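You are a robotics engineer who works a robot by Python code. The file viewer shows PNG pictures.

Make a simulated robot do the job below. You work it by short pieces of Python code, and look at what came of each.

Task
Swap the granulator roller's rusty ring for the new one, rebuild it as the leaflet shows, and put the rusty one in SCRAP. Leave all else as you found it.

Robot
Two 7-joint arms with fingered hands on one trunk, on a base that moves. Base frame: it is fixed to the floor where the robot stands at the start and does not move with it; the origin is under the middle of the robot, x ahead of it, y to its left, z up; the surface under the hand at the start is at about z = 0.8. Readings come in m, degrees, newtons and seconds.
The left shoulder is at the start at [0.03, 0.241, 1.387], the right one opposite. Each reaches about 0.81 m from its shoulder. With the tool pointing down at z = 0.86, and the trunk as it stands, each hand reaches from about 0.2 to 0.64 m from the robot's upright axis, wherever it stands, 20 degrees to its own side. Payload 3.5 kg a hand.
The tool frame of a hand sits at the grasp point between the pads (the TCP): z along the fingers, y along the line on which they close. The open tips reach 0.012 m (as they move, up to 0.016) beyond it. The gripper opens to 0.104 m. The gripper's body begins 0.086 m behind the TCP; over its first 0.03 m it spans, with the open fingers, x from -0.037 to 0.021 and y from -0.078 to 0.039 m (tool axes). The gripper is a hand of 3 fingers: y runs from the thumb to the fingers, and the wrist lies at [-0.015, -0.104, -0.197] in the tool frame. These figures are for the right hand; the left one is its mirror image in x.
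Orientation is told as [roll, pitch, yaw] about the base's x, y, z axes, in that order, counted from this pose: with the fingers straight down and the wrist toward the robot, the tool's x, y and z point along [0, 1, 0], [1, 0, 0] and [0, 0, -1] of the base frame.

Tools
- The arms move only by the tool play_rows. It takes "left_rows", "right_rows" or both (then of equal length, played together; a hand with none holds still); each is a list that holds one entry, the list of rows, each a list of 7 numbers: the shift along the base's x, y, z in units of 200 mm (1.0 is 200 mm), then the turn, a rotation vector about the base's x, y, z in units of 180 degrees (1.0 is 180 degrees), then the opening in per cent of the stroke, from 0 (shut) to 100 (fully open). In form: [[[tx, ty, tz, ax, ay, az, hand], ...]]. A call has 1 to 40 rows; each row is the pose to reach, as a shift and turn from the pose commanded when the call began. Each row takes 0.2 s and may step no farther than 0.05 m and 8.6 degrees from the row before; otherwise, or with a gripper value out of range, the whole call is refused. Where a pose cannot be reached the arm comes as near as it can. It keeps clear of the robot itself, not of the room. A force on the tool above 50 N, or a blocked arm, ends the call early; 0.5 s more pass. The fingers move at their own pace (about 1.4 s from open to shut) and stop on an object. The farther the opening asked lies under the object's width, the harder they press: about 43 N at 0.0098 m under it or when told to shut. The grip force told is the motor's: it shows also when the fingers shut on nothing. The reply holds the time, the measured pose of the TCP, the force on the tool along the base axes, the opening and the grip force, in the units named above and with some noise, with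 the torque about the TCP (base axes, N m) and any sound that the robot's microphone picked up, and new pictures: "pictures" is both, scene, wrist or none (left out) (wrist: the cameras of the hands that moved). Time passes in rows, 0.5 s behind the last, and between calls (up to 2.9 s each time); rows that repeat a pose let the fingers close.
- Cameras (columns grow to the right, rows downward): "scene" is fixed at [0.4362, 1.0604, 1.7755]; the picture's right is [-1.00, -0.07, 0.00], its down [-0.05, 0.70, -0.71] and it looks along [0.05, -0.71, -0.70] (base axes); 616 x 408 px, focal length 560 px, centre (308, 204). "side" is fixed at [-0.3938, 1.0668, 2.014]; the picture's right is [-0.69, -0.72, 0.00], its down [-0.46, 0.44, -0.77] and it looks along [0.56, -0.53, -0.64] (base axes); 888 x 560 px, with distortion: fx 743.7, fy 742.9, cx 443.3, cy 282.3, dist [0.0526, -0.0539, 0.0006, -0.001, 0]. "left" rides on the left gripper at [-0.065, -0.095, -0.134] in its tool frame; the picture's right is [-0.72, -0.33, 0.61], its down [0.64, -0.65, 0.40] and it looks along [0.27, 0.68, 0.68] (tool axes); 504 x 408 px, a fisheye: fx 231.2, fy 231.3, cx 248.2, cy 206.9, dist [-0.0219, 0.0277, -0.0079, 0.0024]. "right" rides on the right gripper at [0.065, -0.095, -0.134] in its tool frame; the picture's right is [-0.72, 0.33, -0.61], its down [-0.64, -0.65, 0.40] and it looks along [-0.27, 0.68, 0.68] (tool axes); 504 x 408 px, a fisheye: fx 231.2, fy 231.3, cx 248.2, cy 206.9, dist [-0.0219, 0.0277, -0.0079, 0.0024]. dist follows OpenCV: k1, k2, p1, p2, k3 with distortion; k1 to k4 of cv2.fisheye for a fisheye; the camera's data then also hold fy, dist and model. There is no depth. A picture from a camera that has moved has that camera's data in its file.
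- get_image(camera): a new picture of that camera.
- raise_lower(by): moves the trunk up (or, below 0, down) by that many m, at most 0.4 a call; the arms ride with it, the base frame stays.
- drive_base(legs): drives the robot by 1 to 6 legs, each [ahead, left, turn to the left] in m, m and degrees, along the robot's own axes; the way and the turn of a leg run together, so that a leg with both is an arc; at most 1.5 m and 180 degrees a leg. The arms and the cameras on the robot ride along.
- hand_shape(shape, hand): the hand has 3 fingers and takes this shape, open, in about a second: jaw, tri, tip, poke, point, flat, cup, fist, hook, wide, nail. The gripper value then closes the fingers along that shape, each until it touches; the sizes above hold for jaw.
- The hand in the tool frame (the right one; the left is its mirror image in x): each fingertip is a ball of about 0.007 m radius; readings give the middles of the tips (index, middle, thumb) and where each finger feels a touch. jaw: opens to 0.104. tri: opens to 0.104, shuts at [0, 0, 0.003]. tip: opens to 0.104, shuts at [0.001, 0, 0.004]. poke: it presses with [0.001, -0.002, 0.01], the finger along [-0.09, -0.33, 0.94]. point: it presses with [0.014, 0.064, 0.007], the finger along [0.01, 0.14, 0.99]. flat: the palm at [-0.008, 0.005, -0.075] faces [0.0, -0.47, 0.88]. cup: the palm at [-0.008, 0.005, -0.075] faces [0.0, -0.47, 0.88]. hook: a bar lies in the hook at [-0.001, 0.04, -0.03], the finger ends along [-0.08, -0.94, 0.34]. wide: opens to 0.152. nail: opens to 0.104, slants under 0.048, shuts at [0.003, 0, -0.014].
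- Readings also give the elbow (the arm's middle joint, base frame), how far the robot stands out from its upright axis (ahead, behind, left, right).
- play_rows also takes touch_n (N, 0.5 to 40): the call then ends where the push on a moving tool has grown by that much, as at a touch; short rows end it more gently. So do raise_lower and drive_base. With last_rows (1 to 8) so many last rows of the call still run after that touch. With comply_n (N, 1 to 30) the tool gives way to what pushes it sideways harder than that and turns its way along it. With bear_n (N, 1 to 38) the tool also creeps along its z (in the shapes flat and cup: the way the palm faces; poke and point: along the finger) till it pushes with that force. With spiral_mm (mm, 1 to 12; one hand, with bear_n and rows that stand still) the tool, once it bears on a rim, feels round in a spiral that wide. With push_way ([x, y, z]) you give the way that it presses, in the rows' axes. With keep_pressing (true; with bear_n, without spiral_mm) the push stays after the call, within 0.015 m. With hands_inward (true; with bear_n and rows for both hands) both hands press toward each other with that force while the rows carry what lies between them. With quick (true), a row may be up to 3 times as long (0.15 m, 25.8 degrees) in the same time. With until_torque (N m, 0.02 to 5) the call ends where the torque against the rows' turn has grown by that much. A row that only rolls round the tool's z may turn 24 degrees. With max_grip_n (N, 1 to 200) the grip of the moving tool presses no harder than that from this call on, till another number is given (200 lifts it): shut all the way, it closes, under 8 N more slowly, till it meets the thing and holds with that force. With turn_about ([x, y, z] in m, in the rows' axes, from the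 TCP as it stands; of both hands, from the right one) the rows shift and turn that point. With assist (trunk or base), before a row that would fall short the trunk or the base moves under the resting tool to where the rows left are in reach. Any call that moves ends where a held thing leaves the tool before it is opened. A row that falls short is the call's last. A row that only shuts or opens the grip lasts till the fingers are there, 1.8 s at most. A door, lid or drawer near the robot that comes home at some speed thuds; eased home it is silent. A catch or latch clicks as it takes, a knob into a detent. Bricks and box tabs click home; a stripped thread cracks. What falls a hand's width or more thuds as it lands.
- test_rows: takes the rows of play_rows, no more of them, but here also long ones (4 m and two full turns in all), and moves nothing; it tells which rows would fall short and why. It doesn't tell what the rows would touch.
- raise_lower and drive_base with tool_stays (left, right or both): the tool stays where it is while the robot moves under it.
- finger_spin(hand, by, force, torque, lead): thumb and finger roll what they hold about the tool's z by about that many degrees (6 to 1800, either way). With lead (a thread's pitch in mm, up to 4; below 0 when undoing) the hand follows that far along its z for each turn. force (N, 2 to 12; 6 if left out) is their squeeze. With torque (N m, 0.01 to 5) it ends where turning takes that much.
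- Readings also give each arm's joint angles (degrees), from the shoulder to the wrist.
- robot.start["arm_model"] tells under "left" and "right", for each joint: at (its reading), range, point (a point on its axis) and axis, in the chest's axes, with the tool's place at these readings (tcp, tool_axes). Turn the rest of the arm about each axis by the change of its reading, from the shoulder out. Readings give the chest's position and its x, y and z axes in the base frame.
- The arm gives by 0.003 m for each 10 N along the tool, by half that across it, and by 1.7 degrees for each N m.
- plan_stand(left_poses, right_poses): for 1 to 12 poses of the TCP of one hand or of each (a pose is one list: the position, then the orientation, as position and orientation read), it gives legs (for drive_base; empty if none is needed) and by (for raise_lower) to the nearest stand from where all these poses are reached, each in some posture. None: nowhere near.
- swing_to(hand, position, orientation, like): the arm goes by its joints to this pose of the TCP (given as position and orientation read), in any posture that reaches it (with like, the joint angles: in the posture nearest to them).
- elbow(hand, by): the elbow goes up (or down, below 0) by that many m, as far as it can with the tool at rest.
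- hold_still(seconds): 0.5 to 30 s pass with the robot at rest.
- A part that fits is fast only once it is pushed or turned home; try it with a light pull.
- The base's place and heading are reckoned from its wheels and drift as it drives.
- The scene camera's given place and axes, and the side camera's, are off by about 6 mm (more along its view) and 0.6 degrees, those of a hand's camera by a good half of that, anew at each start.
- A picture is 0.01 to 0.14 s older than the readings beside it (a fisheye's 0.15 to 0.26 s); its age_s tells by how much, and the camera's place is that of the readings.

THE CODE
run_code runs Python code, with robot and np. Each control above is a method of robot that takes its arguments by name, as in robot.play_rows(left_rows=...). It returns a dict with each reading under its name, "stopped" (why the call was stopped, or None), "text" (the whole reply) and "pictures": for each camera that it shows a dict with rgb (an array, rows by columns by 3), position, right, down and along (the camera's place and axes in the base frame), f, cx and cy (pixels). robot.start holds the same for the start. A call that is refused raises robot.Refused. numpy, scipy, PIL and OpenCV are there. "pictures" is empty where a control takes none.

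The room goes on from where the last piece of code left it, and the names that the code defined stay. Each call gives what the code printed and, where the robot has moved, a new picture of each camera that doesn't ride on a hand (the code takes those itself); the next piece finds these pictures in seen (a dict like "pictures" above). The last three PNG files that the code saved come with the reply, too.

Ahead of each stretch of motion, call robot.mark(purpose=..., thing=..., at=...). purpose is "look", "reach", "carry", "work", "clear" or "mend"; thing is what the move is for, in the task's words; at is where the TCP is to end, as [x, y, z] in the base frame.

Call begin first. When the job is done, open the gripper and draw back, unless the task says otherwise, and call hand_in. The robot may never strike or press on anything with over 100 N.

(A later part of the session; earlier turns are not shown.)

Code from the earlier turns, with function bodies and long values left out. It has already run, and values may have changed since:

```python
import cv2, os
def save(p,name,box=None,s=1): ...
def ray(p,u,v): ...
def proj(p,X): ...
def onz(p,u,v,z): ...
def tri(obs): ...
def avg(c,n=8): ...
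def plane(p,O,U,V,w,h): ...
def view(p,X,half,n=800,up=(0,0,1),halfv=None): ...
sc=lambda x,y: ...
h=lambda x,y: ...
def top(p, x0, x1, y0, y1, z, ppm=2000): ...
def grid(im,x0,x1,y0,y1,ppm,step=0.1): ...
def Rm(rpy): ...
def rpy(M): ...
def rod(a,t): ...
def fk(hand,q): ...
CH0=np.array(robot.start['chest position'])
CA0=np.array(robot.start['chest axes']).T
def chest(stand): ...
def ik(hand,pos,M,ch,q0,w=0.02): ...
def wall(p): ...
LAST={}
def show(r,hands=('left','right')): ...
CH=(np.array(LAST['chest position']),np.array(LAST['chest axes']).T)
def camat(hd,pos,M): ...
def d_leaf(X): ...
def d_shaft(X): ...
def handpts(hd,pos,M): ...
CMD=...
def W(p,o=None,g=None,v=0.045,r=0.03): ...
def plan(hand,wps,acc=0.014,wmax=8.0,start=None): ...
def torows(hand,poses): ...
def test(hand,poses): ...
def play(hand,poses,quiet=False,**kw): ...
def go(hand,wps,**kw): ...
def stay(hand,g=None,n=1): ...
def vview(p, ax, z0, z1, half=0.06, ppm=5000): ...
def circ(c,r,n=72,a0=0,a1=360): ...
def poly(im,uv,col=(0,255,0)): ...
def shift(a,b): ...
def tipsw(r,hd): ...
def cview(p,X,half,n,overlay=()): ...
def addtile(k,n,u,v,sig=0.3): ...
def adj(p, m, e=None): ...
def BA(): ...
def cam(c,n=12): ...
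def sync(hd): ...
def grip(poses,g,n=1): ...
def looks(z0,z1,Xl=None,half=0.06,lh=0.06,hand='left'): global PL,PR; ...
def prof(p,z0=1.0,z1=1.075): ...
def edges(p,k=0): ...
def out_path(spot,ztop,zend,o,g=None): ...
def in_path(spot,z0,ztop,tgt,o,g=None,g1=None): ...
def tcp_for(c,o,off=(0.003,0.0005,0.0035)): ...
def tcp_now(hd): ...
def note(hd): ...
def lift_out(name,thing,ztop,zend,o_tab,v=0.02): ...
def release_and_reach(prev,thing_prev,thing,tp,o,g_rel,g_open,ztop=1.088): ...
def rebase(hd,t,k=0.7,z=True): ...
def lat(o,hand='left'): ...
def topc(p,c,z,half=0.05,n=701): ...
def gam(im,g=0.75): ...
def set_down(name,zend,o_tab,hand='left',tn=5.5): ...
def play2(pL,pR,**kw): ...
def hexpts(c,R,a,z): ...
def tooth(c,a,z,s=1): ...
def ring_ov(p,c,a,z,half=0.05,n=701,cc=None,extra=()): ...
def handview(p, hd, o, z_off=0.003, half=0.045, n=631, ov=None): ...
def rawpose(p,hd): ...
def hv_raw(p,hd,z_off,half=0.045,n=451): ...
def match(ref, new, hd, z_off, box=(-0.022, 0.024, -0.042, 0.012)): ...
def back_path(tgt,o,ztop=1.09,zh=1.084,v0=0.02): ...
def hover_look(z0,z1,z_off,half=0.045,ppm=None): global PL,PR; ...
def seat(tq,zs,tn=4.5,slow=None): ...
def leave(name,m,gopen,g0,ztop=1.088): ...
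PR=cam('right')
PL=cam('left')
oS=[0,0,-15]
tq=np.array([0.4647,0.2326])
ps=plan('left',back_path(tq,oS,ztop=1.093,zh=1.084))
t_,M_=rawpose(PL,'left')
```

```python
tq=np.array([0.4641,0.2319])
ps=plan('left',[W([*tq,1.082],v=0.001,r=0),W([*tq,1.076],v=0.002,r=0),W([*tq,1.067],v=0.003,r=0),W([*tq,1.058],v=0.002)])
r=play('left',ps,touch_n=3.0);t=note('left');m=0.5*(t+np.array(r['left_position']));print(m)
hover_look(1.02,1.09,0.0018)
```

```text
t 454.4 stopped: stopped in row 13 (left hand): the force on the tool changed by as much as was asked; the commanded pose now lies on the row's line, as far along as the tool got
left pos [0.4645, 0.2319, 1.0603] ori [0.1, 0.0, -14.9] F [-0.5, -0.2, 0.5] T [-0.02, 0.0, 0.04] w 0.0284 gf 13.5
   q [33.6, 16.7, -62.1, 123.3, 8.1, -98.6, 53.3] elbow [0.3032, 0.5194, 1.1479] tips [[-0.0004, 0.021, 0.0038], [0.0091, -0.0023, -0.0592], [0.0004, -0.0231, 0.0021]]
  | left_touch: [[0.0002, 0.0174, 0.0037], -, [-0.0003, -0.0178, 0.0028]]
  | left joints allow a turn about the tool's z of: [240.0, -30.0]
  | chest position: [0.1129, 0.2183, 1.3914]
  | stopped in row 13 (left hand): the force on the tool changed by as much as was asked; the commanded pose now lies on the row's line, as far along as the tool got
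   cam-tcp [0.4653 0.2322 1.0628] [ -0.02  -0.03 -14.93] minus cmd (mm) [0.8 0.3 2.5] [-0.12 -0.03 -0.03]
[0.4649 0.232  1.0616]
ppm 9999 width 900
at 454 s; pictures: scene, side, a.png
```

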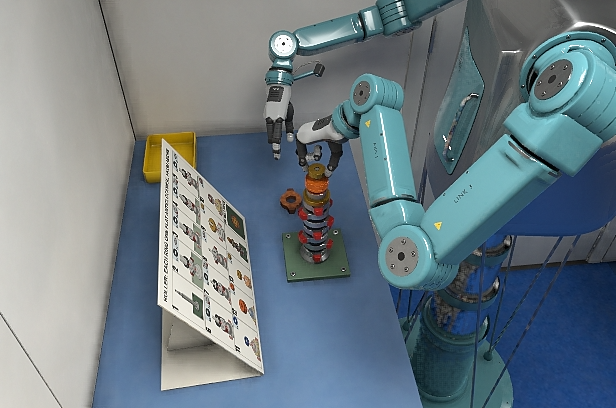

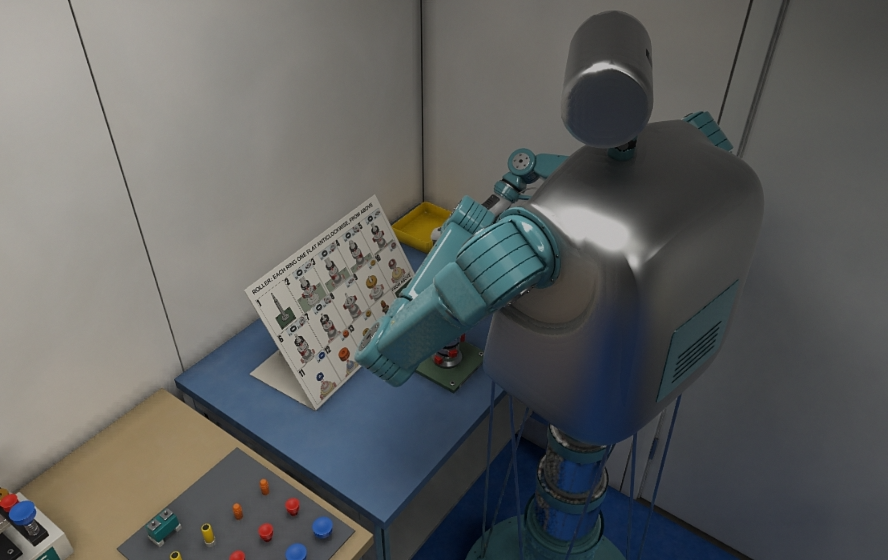

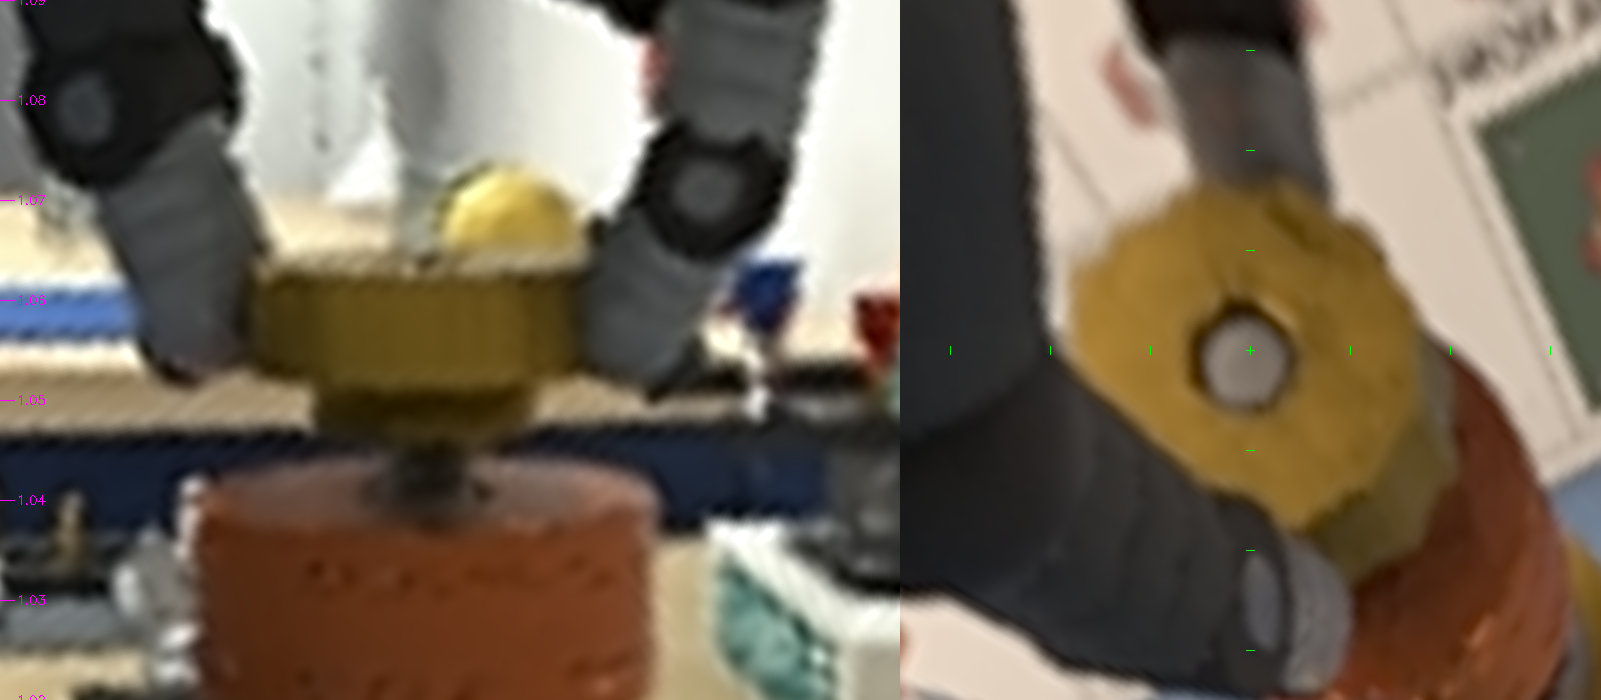

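```python
e0=edges(PR);print(e0)
robot.mark(purpose='work',thing='brass nut',at=[0.4646,0.2322,1.057])
r=robot.finger_spin(hand='left',by=1620,force=8,torque=0.15,lead=1.5)
print(r['text']);LAST.clear();LAST.update(r)
CMD['left']=[np.array(r['left_position']),Rm(r['left_orientation']),40];t=note('left')
hover_look(1.02,1.09,0.0018);print(edges(PR))
```

```text
[(np.float64(1.0736), np.float32(2.1)), (np.float64(1.0721), np.float32(4.2)), (np.float64(1.0691), np.float32(1.1)), (np.float64(1.0664), np.float32(4.6)), (np.float64(1.0638), np.float32(6.4)), (np.float64(1.0534), np.float32(5.1)), (np.float64(1.0502), np.float32(1.8)), (np.float64(1.0484), np.float32(1.8)), (np.float64(1.0466), np.float32(2.2)), (np.float64(1.0449), np.float32(1.9)), (np.float64(1.0429), np.float32(2.0)), (np.float64(1.0397), np.float32(1.7)), (np.float64(1.0198), np.float32(6.0)), (np.float64(1.0178), np.float32(1.6)), (np.float64(1.0129), np.float32(1.2)), (np.float64(1.0102), np.float32(6.7)), (np.float64(1.0005), np.float32(1.1))]
time: 513.7
left_position: [0.4642, 0.2322, 1.0576]
left_orientation: [0.1, 0.0, -14.9]
left_wrist_force: [1.3, 0.0, -0.1]
left_wrist_torque: [0.0, 0.04, 0.02]
left_gripper_width: 0.0309
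left_finger_force: 0.1
left_shape: tip
left_fingertips: [[-0.0082, 0.0234, 0.0039], [0.0098, -0.0034, -0.0507], [0.0093, -0.0241, 0.0035]]
left_joint angles: [33.2, 16.8, -62.4, 122.8, 7.7, -97.8, 53.4]
left_elbow: [0.2993, 0.5207, 1.1456]
right_position: [0.5497, 0.041, 0.9625]
right_orientation: [10.1, -9.5, 74.6]
right_wrist_force: [-0.1, -0.1, 0.4]
right_wrist_torque: [0.0, 0.01, -0.01]
right_gripper_width: 0.0729
right_finger_force: 0.1
right_shape: tip
right_fingertips: [[-0.0002, 0.0432, 0.0048], [-0.0093, -0.0041, -0.0471], [0.0002, -0.0441, 0.0027]]
right_joint angles: [37.2, 34.8, -44.5, 70.1, 95.6, -66.3, -65.5]
right_elbow: [0.2992, -0.1772, 1.1897]
trunk travel left (down, up): [-0.485, 0.269]
robot x, y, heading: [0.1023, 0.2198, 0.1]
stands out: [0.504, 0.24, 0.373, 0.471]
chest position: [0.1131, 0.2184, 1.3914]
chest axes: [[0.9996, -0.0007, -0.0272], [0.0007, 1.0, -0.0001], [0.0272, 0.0001, 0.9996]]
fingers rolled: 1131.0
strokes: 30
   cam-tcp [0.4636 0.2333 1.0569] [  0.09   0.07 -14.92] minus cmd (mm) [-0.6  1.1 -0.7] [-0.01  0.07 -0.02]
ppm 9999 width 900
[(np.float64(1.0739), np.float32(1.9)), (np.float64(1.0722), np.float32(3.3)), (np.float64(1.0705), np.float32(1.5)), (np.float64(1.0691), np.float32(1.4)), (np.float64(1.0678), np.float32(1.7)), (np.float64(1.0662), np.float32(4.3)), (np.float64(1.0644), np.float32(8.6)), (np.float64(1.0626), np.float32(3.8)), (np.float64(1.0606), np.float32(8.0)), (np.float64(1.0589), np.float32(1.7)), (np.float64(1.0569), np.float32(0.9)), (np.float64(1.049), np.float32(0.8)), (np.float64(1.0472), np.float32(5.6)), (np.float64(1.0398), np.float32(3.6)), (np.float64(1.0331), np.float32(0.8)), (np.float64(1.0261), np.float32(0.8)), (np.float64(1.0195), np.float32(5.8)), (np.float64(1.0175), np.float32(1.6)), (np.float64(1.0129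), np.float32(1.5)), (np.float64(1.0105), np.float32(6.8)), (np.float64(1.0005), np.float32(1.1))]
at 514 s; pictures: scene, side, a.png
```

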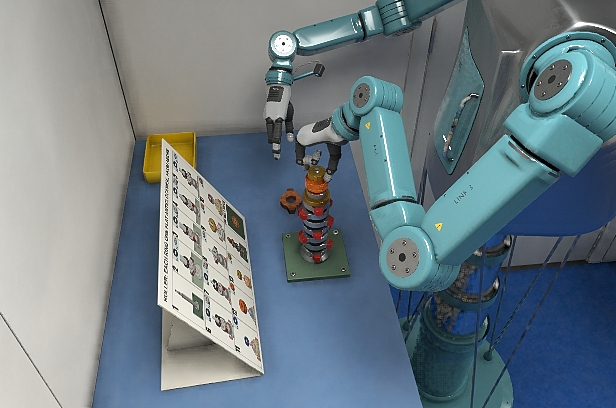

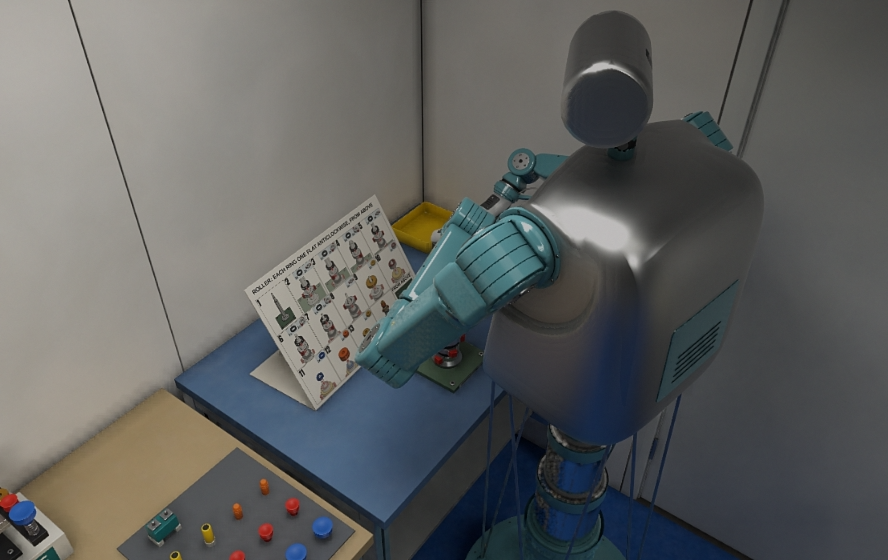

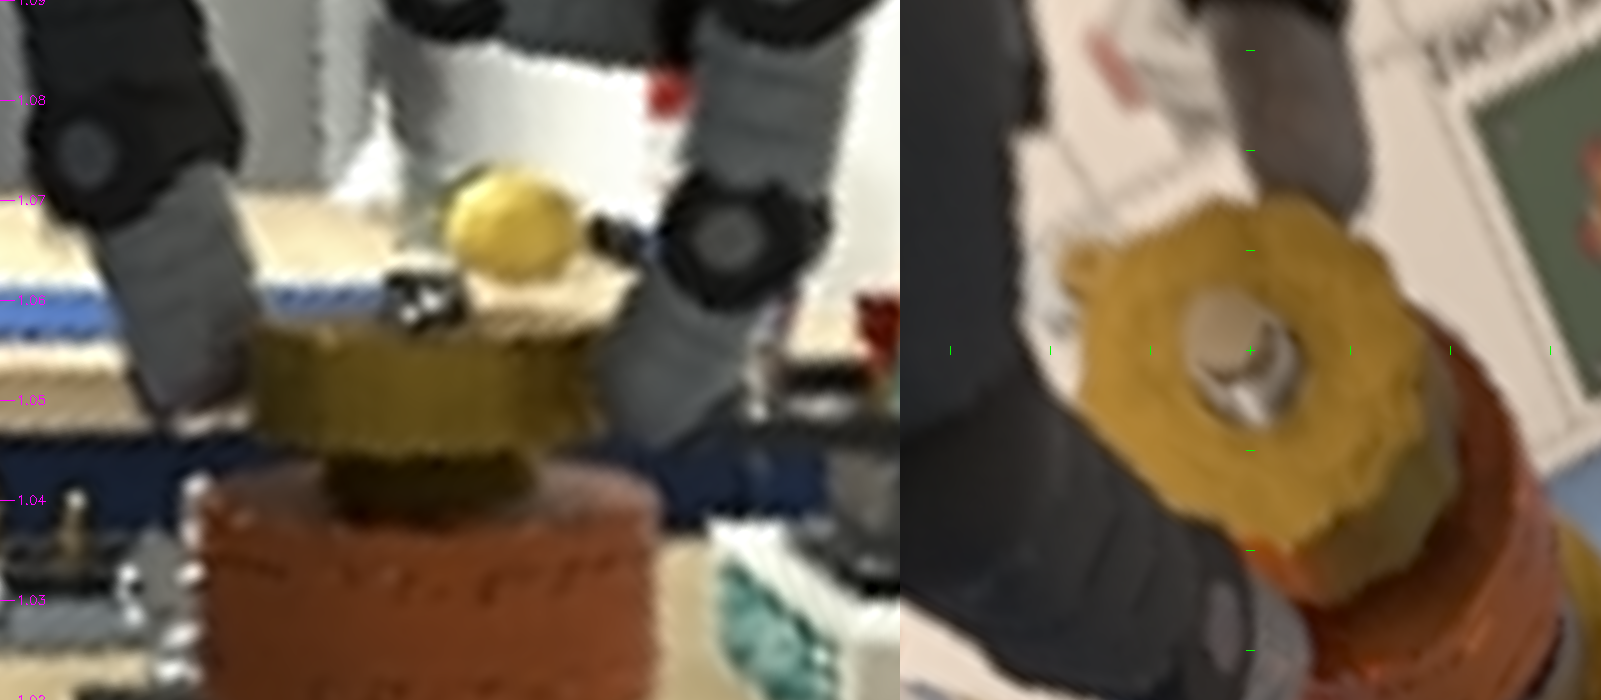

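```python
P0L,P0R=PL,PR
r=robot.finger_spin(hand='left',by=360,force=10,torque=0.25,lead=1.5)
print('\n'.join(l for l in r['text'].split('\n') if not l.startswith('right')));LAST.clear();LAST.update(r)
CMD['left']=[np.array(r['left_position']),Rm(r['left_orientation']),40];t=note('left')
hover_look(1.02,1.09,0.0018);print([(float(a),float(b)) for a,b in edges(PR)])
```

```text
time: 556.3
left_position: [0.4603, 0.2314, 1.0525]
left_orientation: [-0.3, 0.0, -15.1]
left_wrist_force: [0.6, -1.5, 0.4]
left_wrist_torque: [-0.01, -0.01, 0.03]
left_gripper_width: 0.0521
left_finger_force: 0.0
left_shape: tip
left_fingertips: [[-0.0001, 0.0338, 0.0041], [0.0087, -0.0036, -0.0472], [0.0005, -0.0344, 0.0025]]
left_joint angles: [31.8, 17.1, -61.9, 123.3, 7.0, -97.1, 52.9]
left_elbow: [0.2914, 0.5235, 1.1374]
trunk travel left (down, up): [-0.485, 0.27]
robot x, y, heading: [0.1023, 0.2198, 0.1]
stands out: [0.504, 0.24, 0.374, 0.471]
chest position: [0.113, 0.2182, 1.3914]
chest axes: [[0.9996, -0.0007, -0.0271], [0.0007, 1.0, 0.0001], [0.0271, -0.0001, 0.9996]]
fingers rolled: 356.0
strokes: 14
stopped: the twist at the wrist rose to the torque asked for
   cam-tcp [0.4613 0.2318 1.0546] [ -0.5    0.11 -15.12] minus cmd (mm) [1.  0.4 2.1] [-0.2   0.11 -0.02]
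ppm 9999 width 900
[(1.0738, 3.0), (1.0722, 5.400000095367432), (1.071, 1.7999999523162842), (1.069, 1.5), (1.0662, 4.0), (1.0644, 9.800000190734863), (1.0629, 5.900000095367432), (1.0611, 10.600000381469727), (1.0593, 3.5999999046325684), (1.0579, 1.7000000476837158), (1.0471, 5.5), (1.0398, 4.0), (1.0196, 5.900000095367432), (1.0176, 1.5), (1.0128, 1.5), (1.0103, 7.0), (1.0005, 1.0)]
at 556 s; pictures: scene, side, a.png
```

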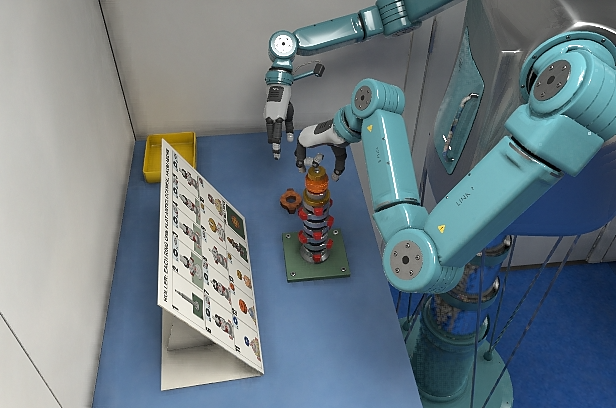

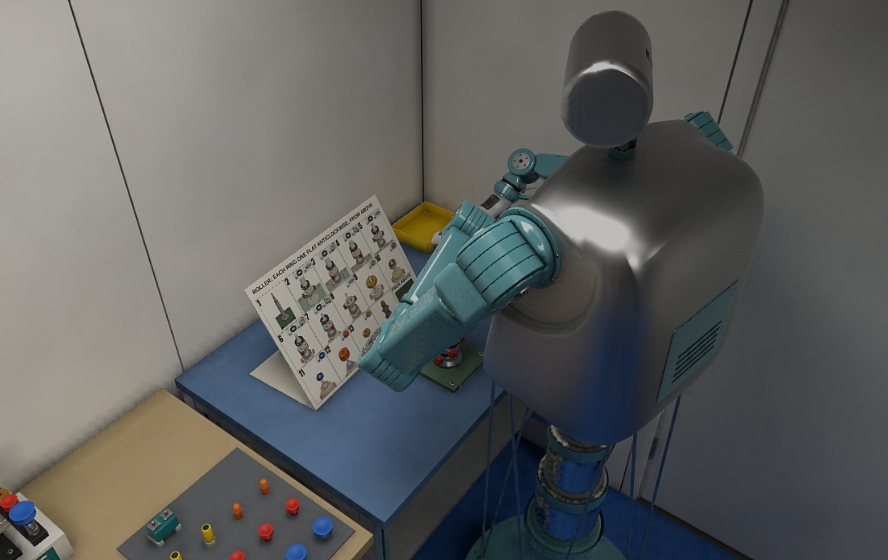

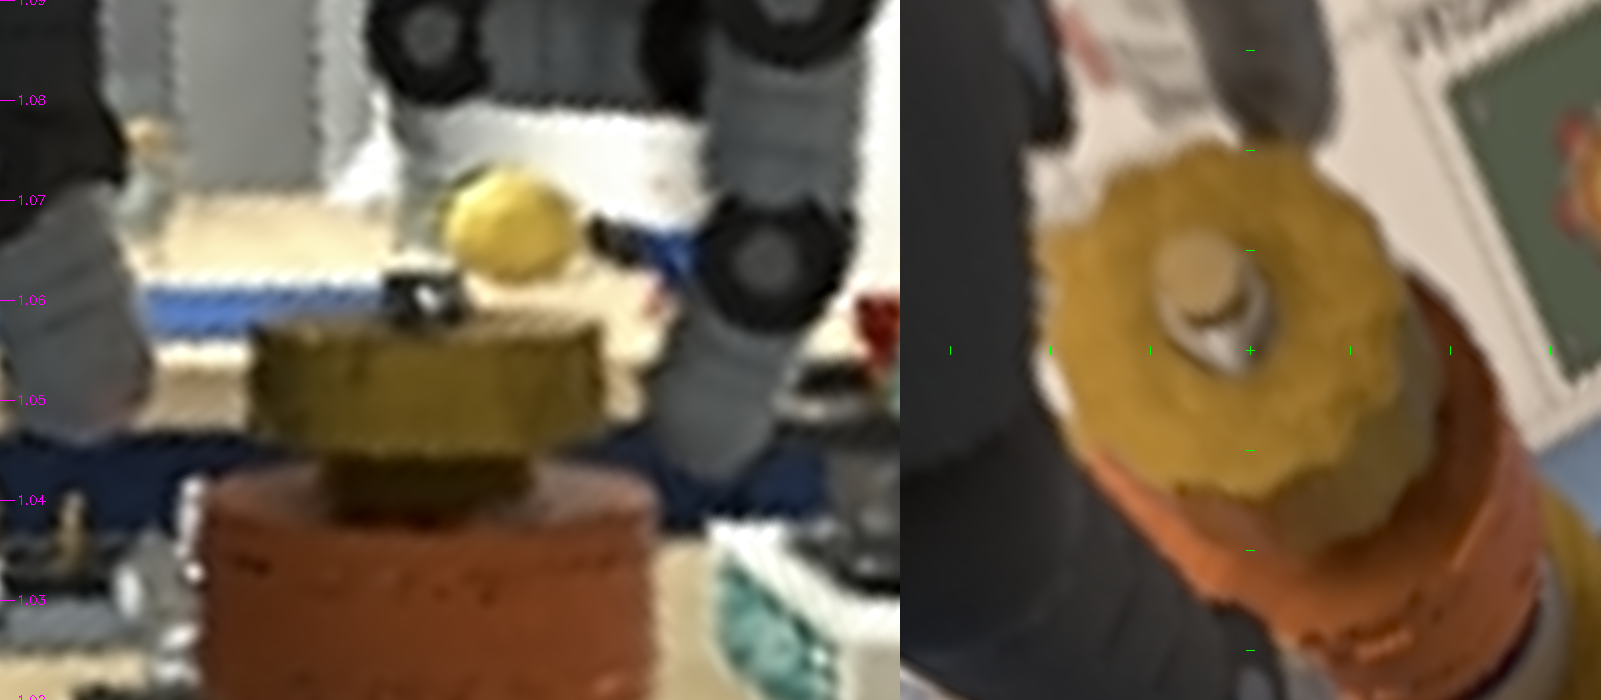

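```python
CMD['left']=[np.array([0.4608,0.2316,1.0536]),Rm([-0.4,0.05,-15.1]),49]
robot.mark(purpose='work',thing='brass nut',at=[0.4645,0.2325,1.058])
p=np.array([0.4645,0.2325,1.0565]);M=Rm(oS)
r=play('left',[(0.5*(p+CMD['left'][0]),M,49),(p,M,49),(p,M,15),(p,M,15)],max_grip_n=13);t=note('left')
r=play('left',[(p+[0,0,0.001*i],M,15) for i in range(1,7)],touch_n=4);t=note('left')
hover_look(1.02,1.09,0.0018);print([(float(a),round(float(b),1)) for a,b in edges(PR)])
```

```text
t 558.4 stopped: None
left pos [0.4649, 0.2323, 1.058] ori [0.2, -0.3, -15.2] F [1.0, -0.3, 1.0] T [0.0, -0.02, -0.02] w 0.0312 gf 12.8
   q [32.4, 16.9, -61.8, 123.1, 7.0, -97.6, 52.5] elbow [0.2966, 0.524, 1.1441] tips [[0.0, 0.0212, 0.0039], [0.0084, -0.004, -0.0548], [-0.0004, -0.023, 0.0026]]
  | left_mean force: [1.45, -0.08, 0.06]
  | left_touch: [[0.0004, 0.0164, 0.0037], -, [-0.0004, -0.0186, 0.0026]]
  | right_mean force: [0.28, 0.11, -0.02]
  | left joints allow a turn about the tool's z of: [240.0, -30.0]
  | chest position: [0.1133, 0.2183, 1.3914]
   cam-tcp [0.4661 0.2334 1.0582] [  0.12  -0.29 -15.26] minus cmd (mm) [1.6 0.9 1.7] [ 0.12 -0.29 -0.26]
t 559.7 stopped: stopped in row 4 (left hand): the force on the tool changed by as much as was asked; the commanded pose now lies on the row's line, as far along as the tool got
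left pos [0.4651, 0.2322, 1.0582] ori [0.2, -0.3, -15.2] F [-0.1, -0.1, -0.6] T [0.0, 0.0, 0.03] w 0.0312 gf 13.4
   q [32.4, 16.8, -61.7, 123.0, 7.1, -97.6, 52.4] elbow [0.2966, 0.524, 1.1441] tips [[0.0, 0.0212, 0.0039], [0.0093, -0.0028, -0.059], [-0.0004, -0.023, 0.0026]]
  | left_touch: [[-0.0006, 0.0176, 0.0038], -, [0.0001, -0.0181, 0.0023]]
  | left joints allow a turn about the tool's z of: [240.0, -30.0]
  | chest position: [0.1124, 0.2175, 1.392]
  | stopped in row 4 (left hand): the force on the tool changed by as much as was asked; the commanded pose now lies on the row's line, as far along as the tool got
   cam-tcp [0.4663 0.2334 1.0584] [  0.12  -0.27 -15.27] minus cmd (mm) [1.2 1.2 0.2] [-0.08  0.03 -0.07]
ppm 9999 width 900
[(1.0739, 3.5), (1.0722, 4.5), (1.071, 1.8), (1.0678, 1.6), (1.066, 5.0), (1.0643, 9.1), (1.0624, 2.5), (1.0605, 8.4), (1.0588, 2.7), (1.0486, 0.9), (1.0469, 5.9), (1.0397, 4.0), (1.0358, 0.9), (1.026, 0.8), (1.0193, 5.6), (1.0173, 1.5), (1.0128, 1.4), (1.0103, 6.9), (1.0005, 0.9)]
at 560 s; pictures: scene, side, a.png
```

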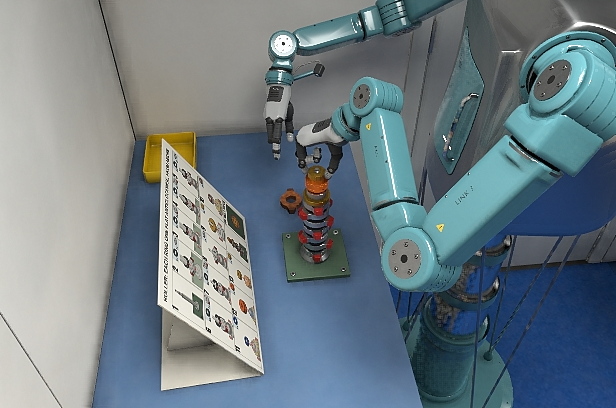

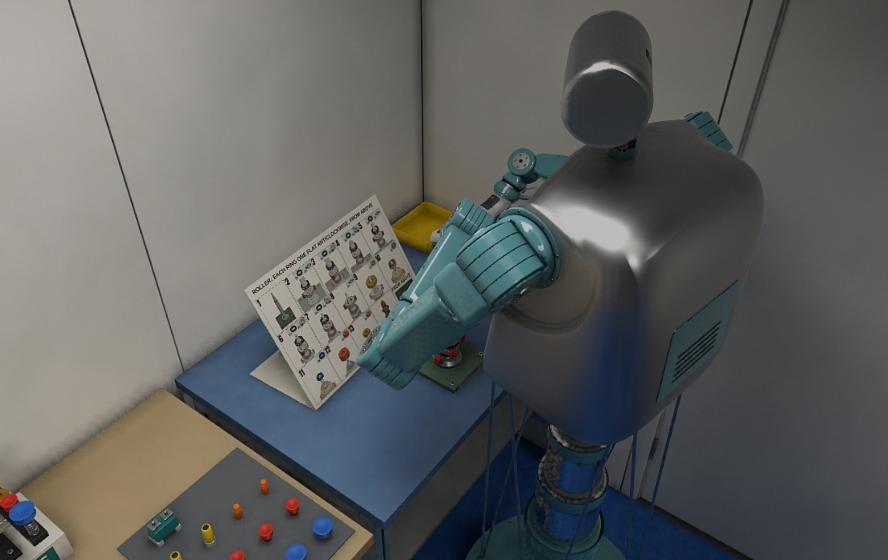

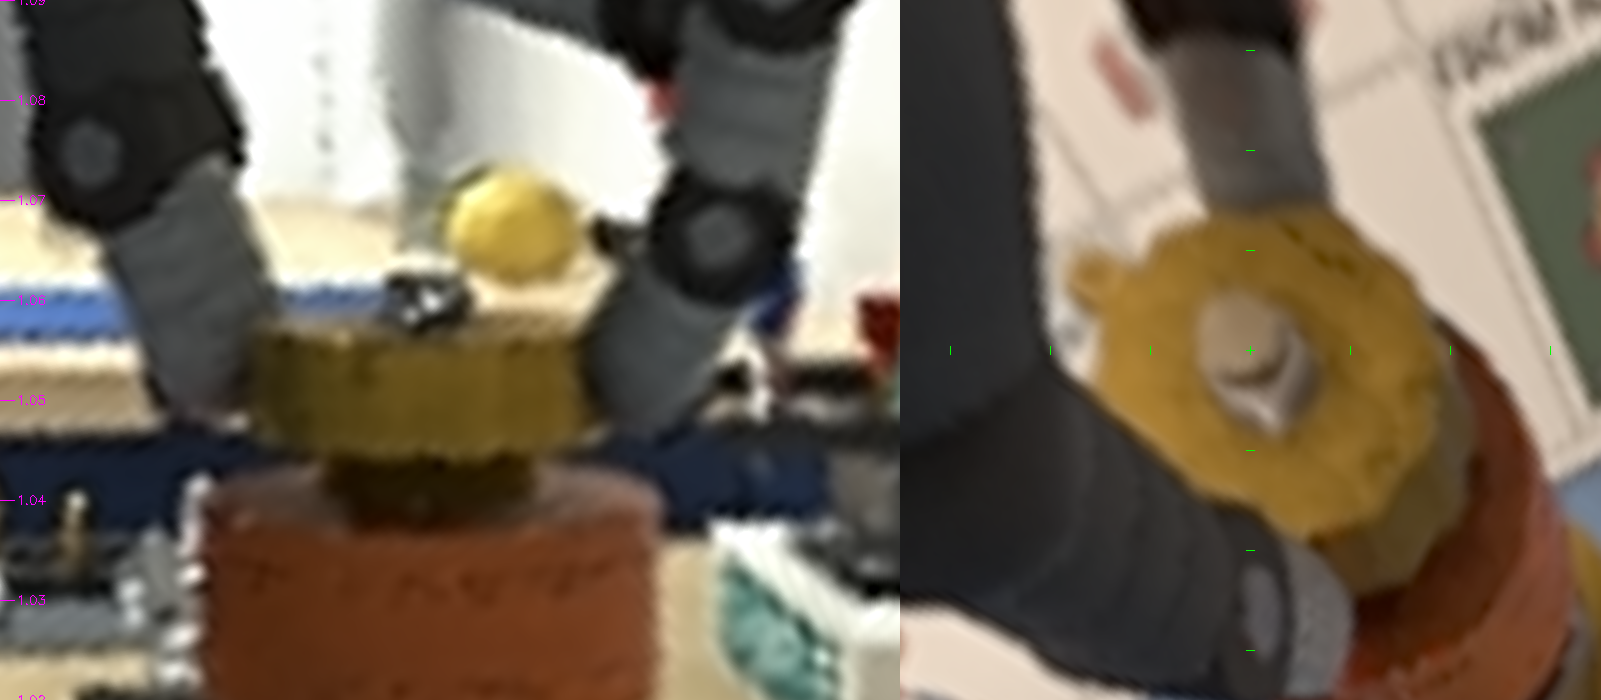

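```python
print(CH if 'CH' in globals() else None)
S=cam('scene',8);D=cam('side',8)
a=cv2.resize(S['rgb'][110:230,120:320],None,fx=5,fy=5,interpolation=cv2.INTER_CUBIC)
b=cv2.resize(D['rgb'][170:290,360:520],None,fx=5,fy=5,interpolation=cv2.INTER_CUBIC)
save(np.hstack([a,b]),'a.png')
save(cam('right',4)['rgb'],'b.png')
```

```text
(array([0.1119, 0.2185, 1.3878]), array([[ 0.9996,  0.0006,  0.0282],
       [-0.0007,  1.    ,  0.0008],
       [-0.0282, -0.0008,  0.9996]]))
at 560 s; pictures: a.png, b.png
```

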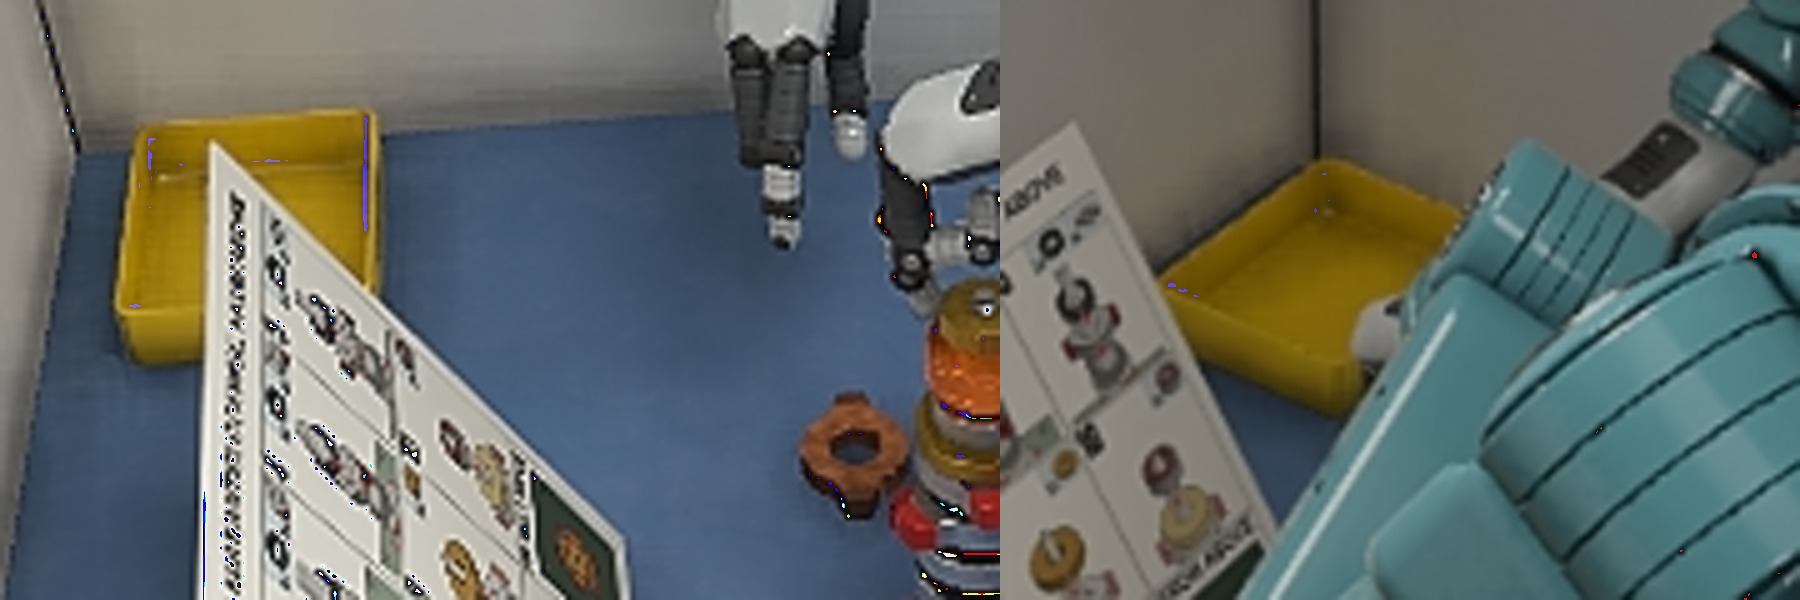

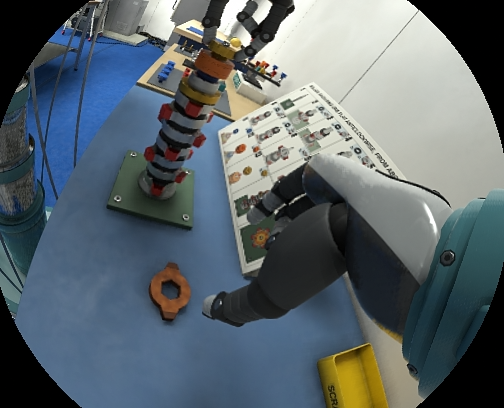

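```python
R_=cam('right',8)
print(tri([(S,147.6,135.2),(D,424.0,201.2)]))
print(tri([(S,143.2,171.6),(D,390.0,226.6),(R_,371.5,344)]))
print(tri([(D,429,243),(R_,318.5,361)]))
for z in (0.84,0.85): print(z,onz(S,194.4,132,z),onz(S,147.6,135.2,z),onz(S,143.2,171.6,z),onz(R_,318.5,361,z),onz(R_,371.5,344,z))
print(onz(S,135.5,140,0.8005),onz(S,122,220,0.8005), onz(S,345,127,0.8005),onz(S,390,275,0.8005),onz(S,418,400,0.8005))
for o in ([25,0,8],[25,-20,8],[15,-25,8],[0,-25,10]):
    r=robot.plan_stand(right_poses=[[0.86,-0.07,0.82,*o],[0.86,-0.07,0.90,*o],[0.535,0.059,0.8135,25,0,8]]);print(o,r['text'])
    r=robot.plan_stand(right_poses=[[0.86,-0.07,0.82,*o],[0.86,-0.07,0.90,*o]]);print(o,r['text'])
```

```text
(array([ 0.9408, -0.1296,  0.8407]), [array([0.1, 0.4]), array([ 0.1, -0.4])])
(array([0.915 , 0.0172, 0.8395]), [array([-1. ,  0.1]), array([ 0.9, -1.3]), array([-2. , -0.7])])
(array([ 0.7861, -0.0102,  0.8246]), [array([1.4, 2.9]), array([ 5.3, -0.5])])
0.84 [ 0.8179 -0.1561  0.84  ] [ 0.9419 -0.1322  0.84  ] [0.9125 0.017  0.84  ] [ 0.7562 -0.0137  0.84  ] [0.9217 0.0155 0.84  ]
0.85 [ 0.8138 -0.1431  0.85  ] [ 0.9365 -0.1195  0.85  ] [0.9073 0.0282 0.85  ] [ 0.7452 -0.0156  0.85  ] [0.904  0.0124 0.85  ]
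[ 0.9913 -0.1581  0.8005] [0.9348 0.1516 0.8005] [ 0.4036 -0.2643  0.8005] [0.2942 0.2742 0.8005] [0.2541 0.5637 0.8005]
[25, 0, 8] legs: [[0.075, -0.225, 0.0], [0.0, 0.0, 30.0]]
by: -0.2
[25, 0, 8] legs: [[0.075, -0.15, 0.0], [0.0, 0.0, 15.0]]
by: -0.3
[25, -20, 8] legs: [[0.075, -0.15, 0.0], [0.0, 0.0, 15.0]]
by: -0.2
[25, -20, 8] legs: [[0.075, -0.15, 0.0]]
by: -0.3
[15, -25, 8] legs: [[0.075, -0.075, 0.0], [0.0, 0.0, 15.0]]
by: -0.2
[15, -25, 8] legs: []
by: -0.4
[0, -25, 10] legs: [[0.075, 0.0, 0.0], [0.0, 0.0, 15.0]]
by: -0.2
[0, -25, 10] legs: []
by: -0.4
at 560 s; pictures: scene, side
```

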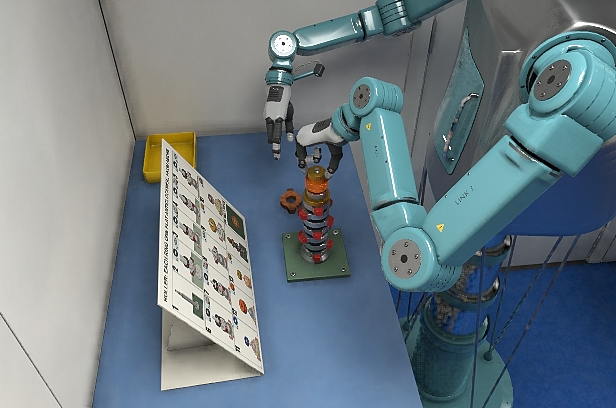

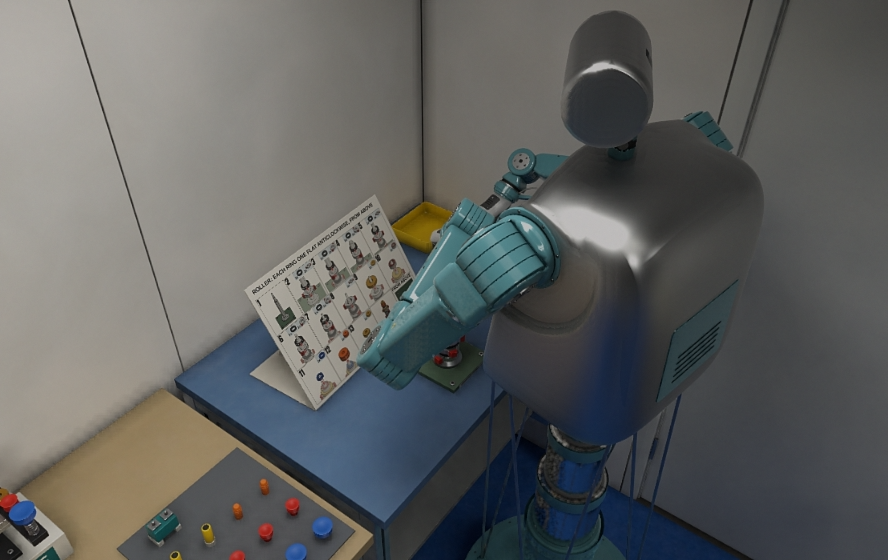

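```python
def ony(p,u,v,y):
    d=ray(p,u,v);return p['position']+d*(y-p['position'][1])/d[1]
for y in (0.33,0.36,0.39,0.42):
    print(y,ony(D,610,445,y).round(3),ony(D,487,372,y).round(3),ony(D,520,402,y).round(3),'|',ony(S,465,232,y).round(3),ony(S,440,215,y).round(3))
a=np.clip(cv2.resize(D['rgb'][300:560,380:720].astype(np.float32),None,fx=3,fy=3,interpolation=cv2.INTER_CUBIC),0,255)
b=np.clip(cv2.resize(S['rgb'][148:408,360:560].astype(np.float32),None,fx=3,fy=3,interpolation=cv2.INTER_CUBIC),0,255)
save((255*(np.hstack([a,b])/255)**0.6).astype(np.uint8),'a.png')
print(CH0,CA0)
print(robot.start.keys())
b=np.clip(cv2.resize(robot.start['pictures']['side']['rgb'].astype(np.float32),None,fx=1.5,fy=1.5,interpolation=cv2.INTER_CUBIC),0,255)
save((255*(b/255)**0.6).astype(np.uint8),'b.png')
```

```text
0.33 [-0.019  0.33   1.024] [0.259 0.33  0.986] [0.174 0.33  0.971] | [0.179 0.33  1.01 ] [0.233 0.33  1.051]
0.36 [-0.034  0.36   1.065] [0.232 0.36  1.027] [0.151 0.36  1.013] | [0.19  0.36  1.041] [0.241 0.36  1.081]
0.39 [-0.05   0.39   1.105] [0.206 0.39  1.069] [0.128 0.39  1.056] | [0.2   0.39  1.073] [0.249 0.39  1.111]
0.42 [-0.065  0.42   1.145] [0.179 0.42  1.111] [0.105 0.42  1.098] | [0.211 0.42  1.104] [0.258 0.42  1.141]
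[0.0097 0.0001 1.3881] [[ 0.9996  0.      0.0279]
 [ 0.      1.      0.    ]
 [-0.0279  0.      0.9996]]
dict_keys(['stopped', 'text', 'time', 'left_position', 'left_orientation', 'left_wrist_force', 'left_wrist_torque', 'left_gripper_width', 'left_finger_force', 'left_shape', 'left_fingertips', 'left_joint angles', 'left_elbow', 'right_position', 'right_orientation', 'right_wrist_force', 'right_wrist_torque', 'right_gripper_width', 'right_finger_force', 'right_shape', 'right_fingertips', 'right_joint angles', 'right_elbow', 'trunk travel left (down, up)', 'robot x, y, heading', 'stands out', 'chest position', 'chest axes', 'pictures', 'arm_model'])
at 560 s; pictures: a.png, b.png
```

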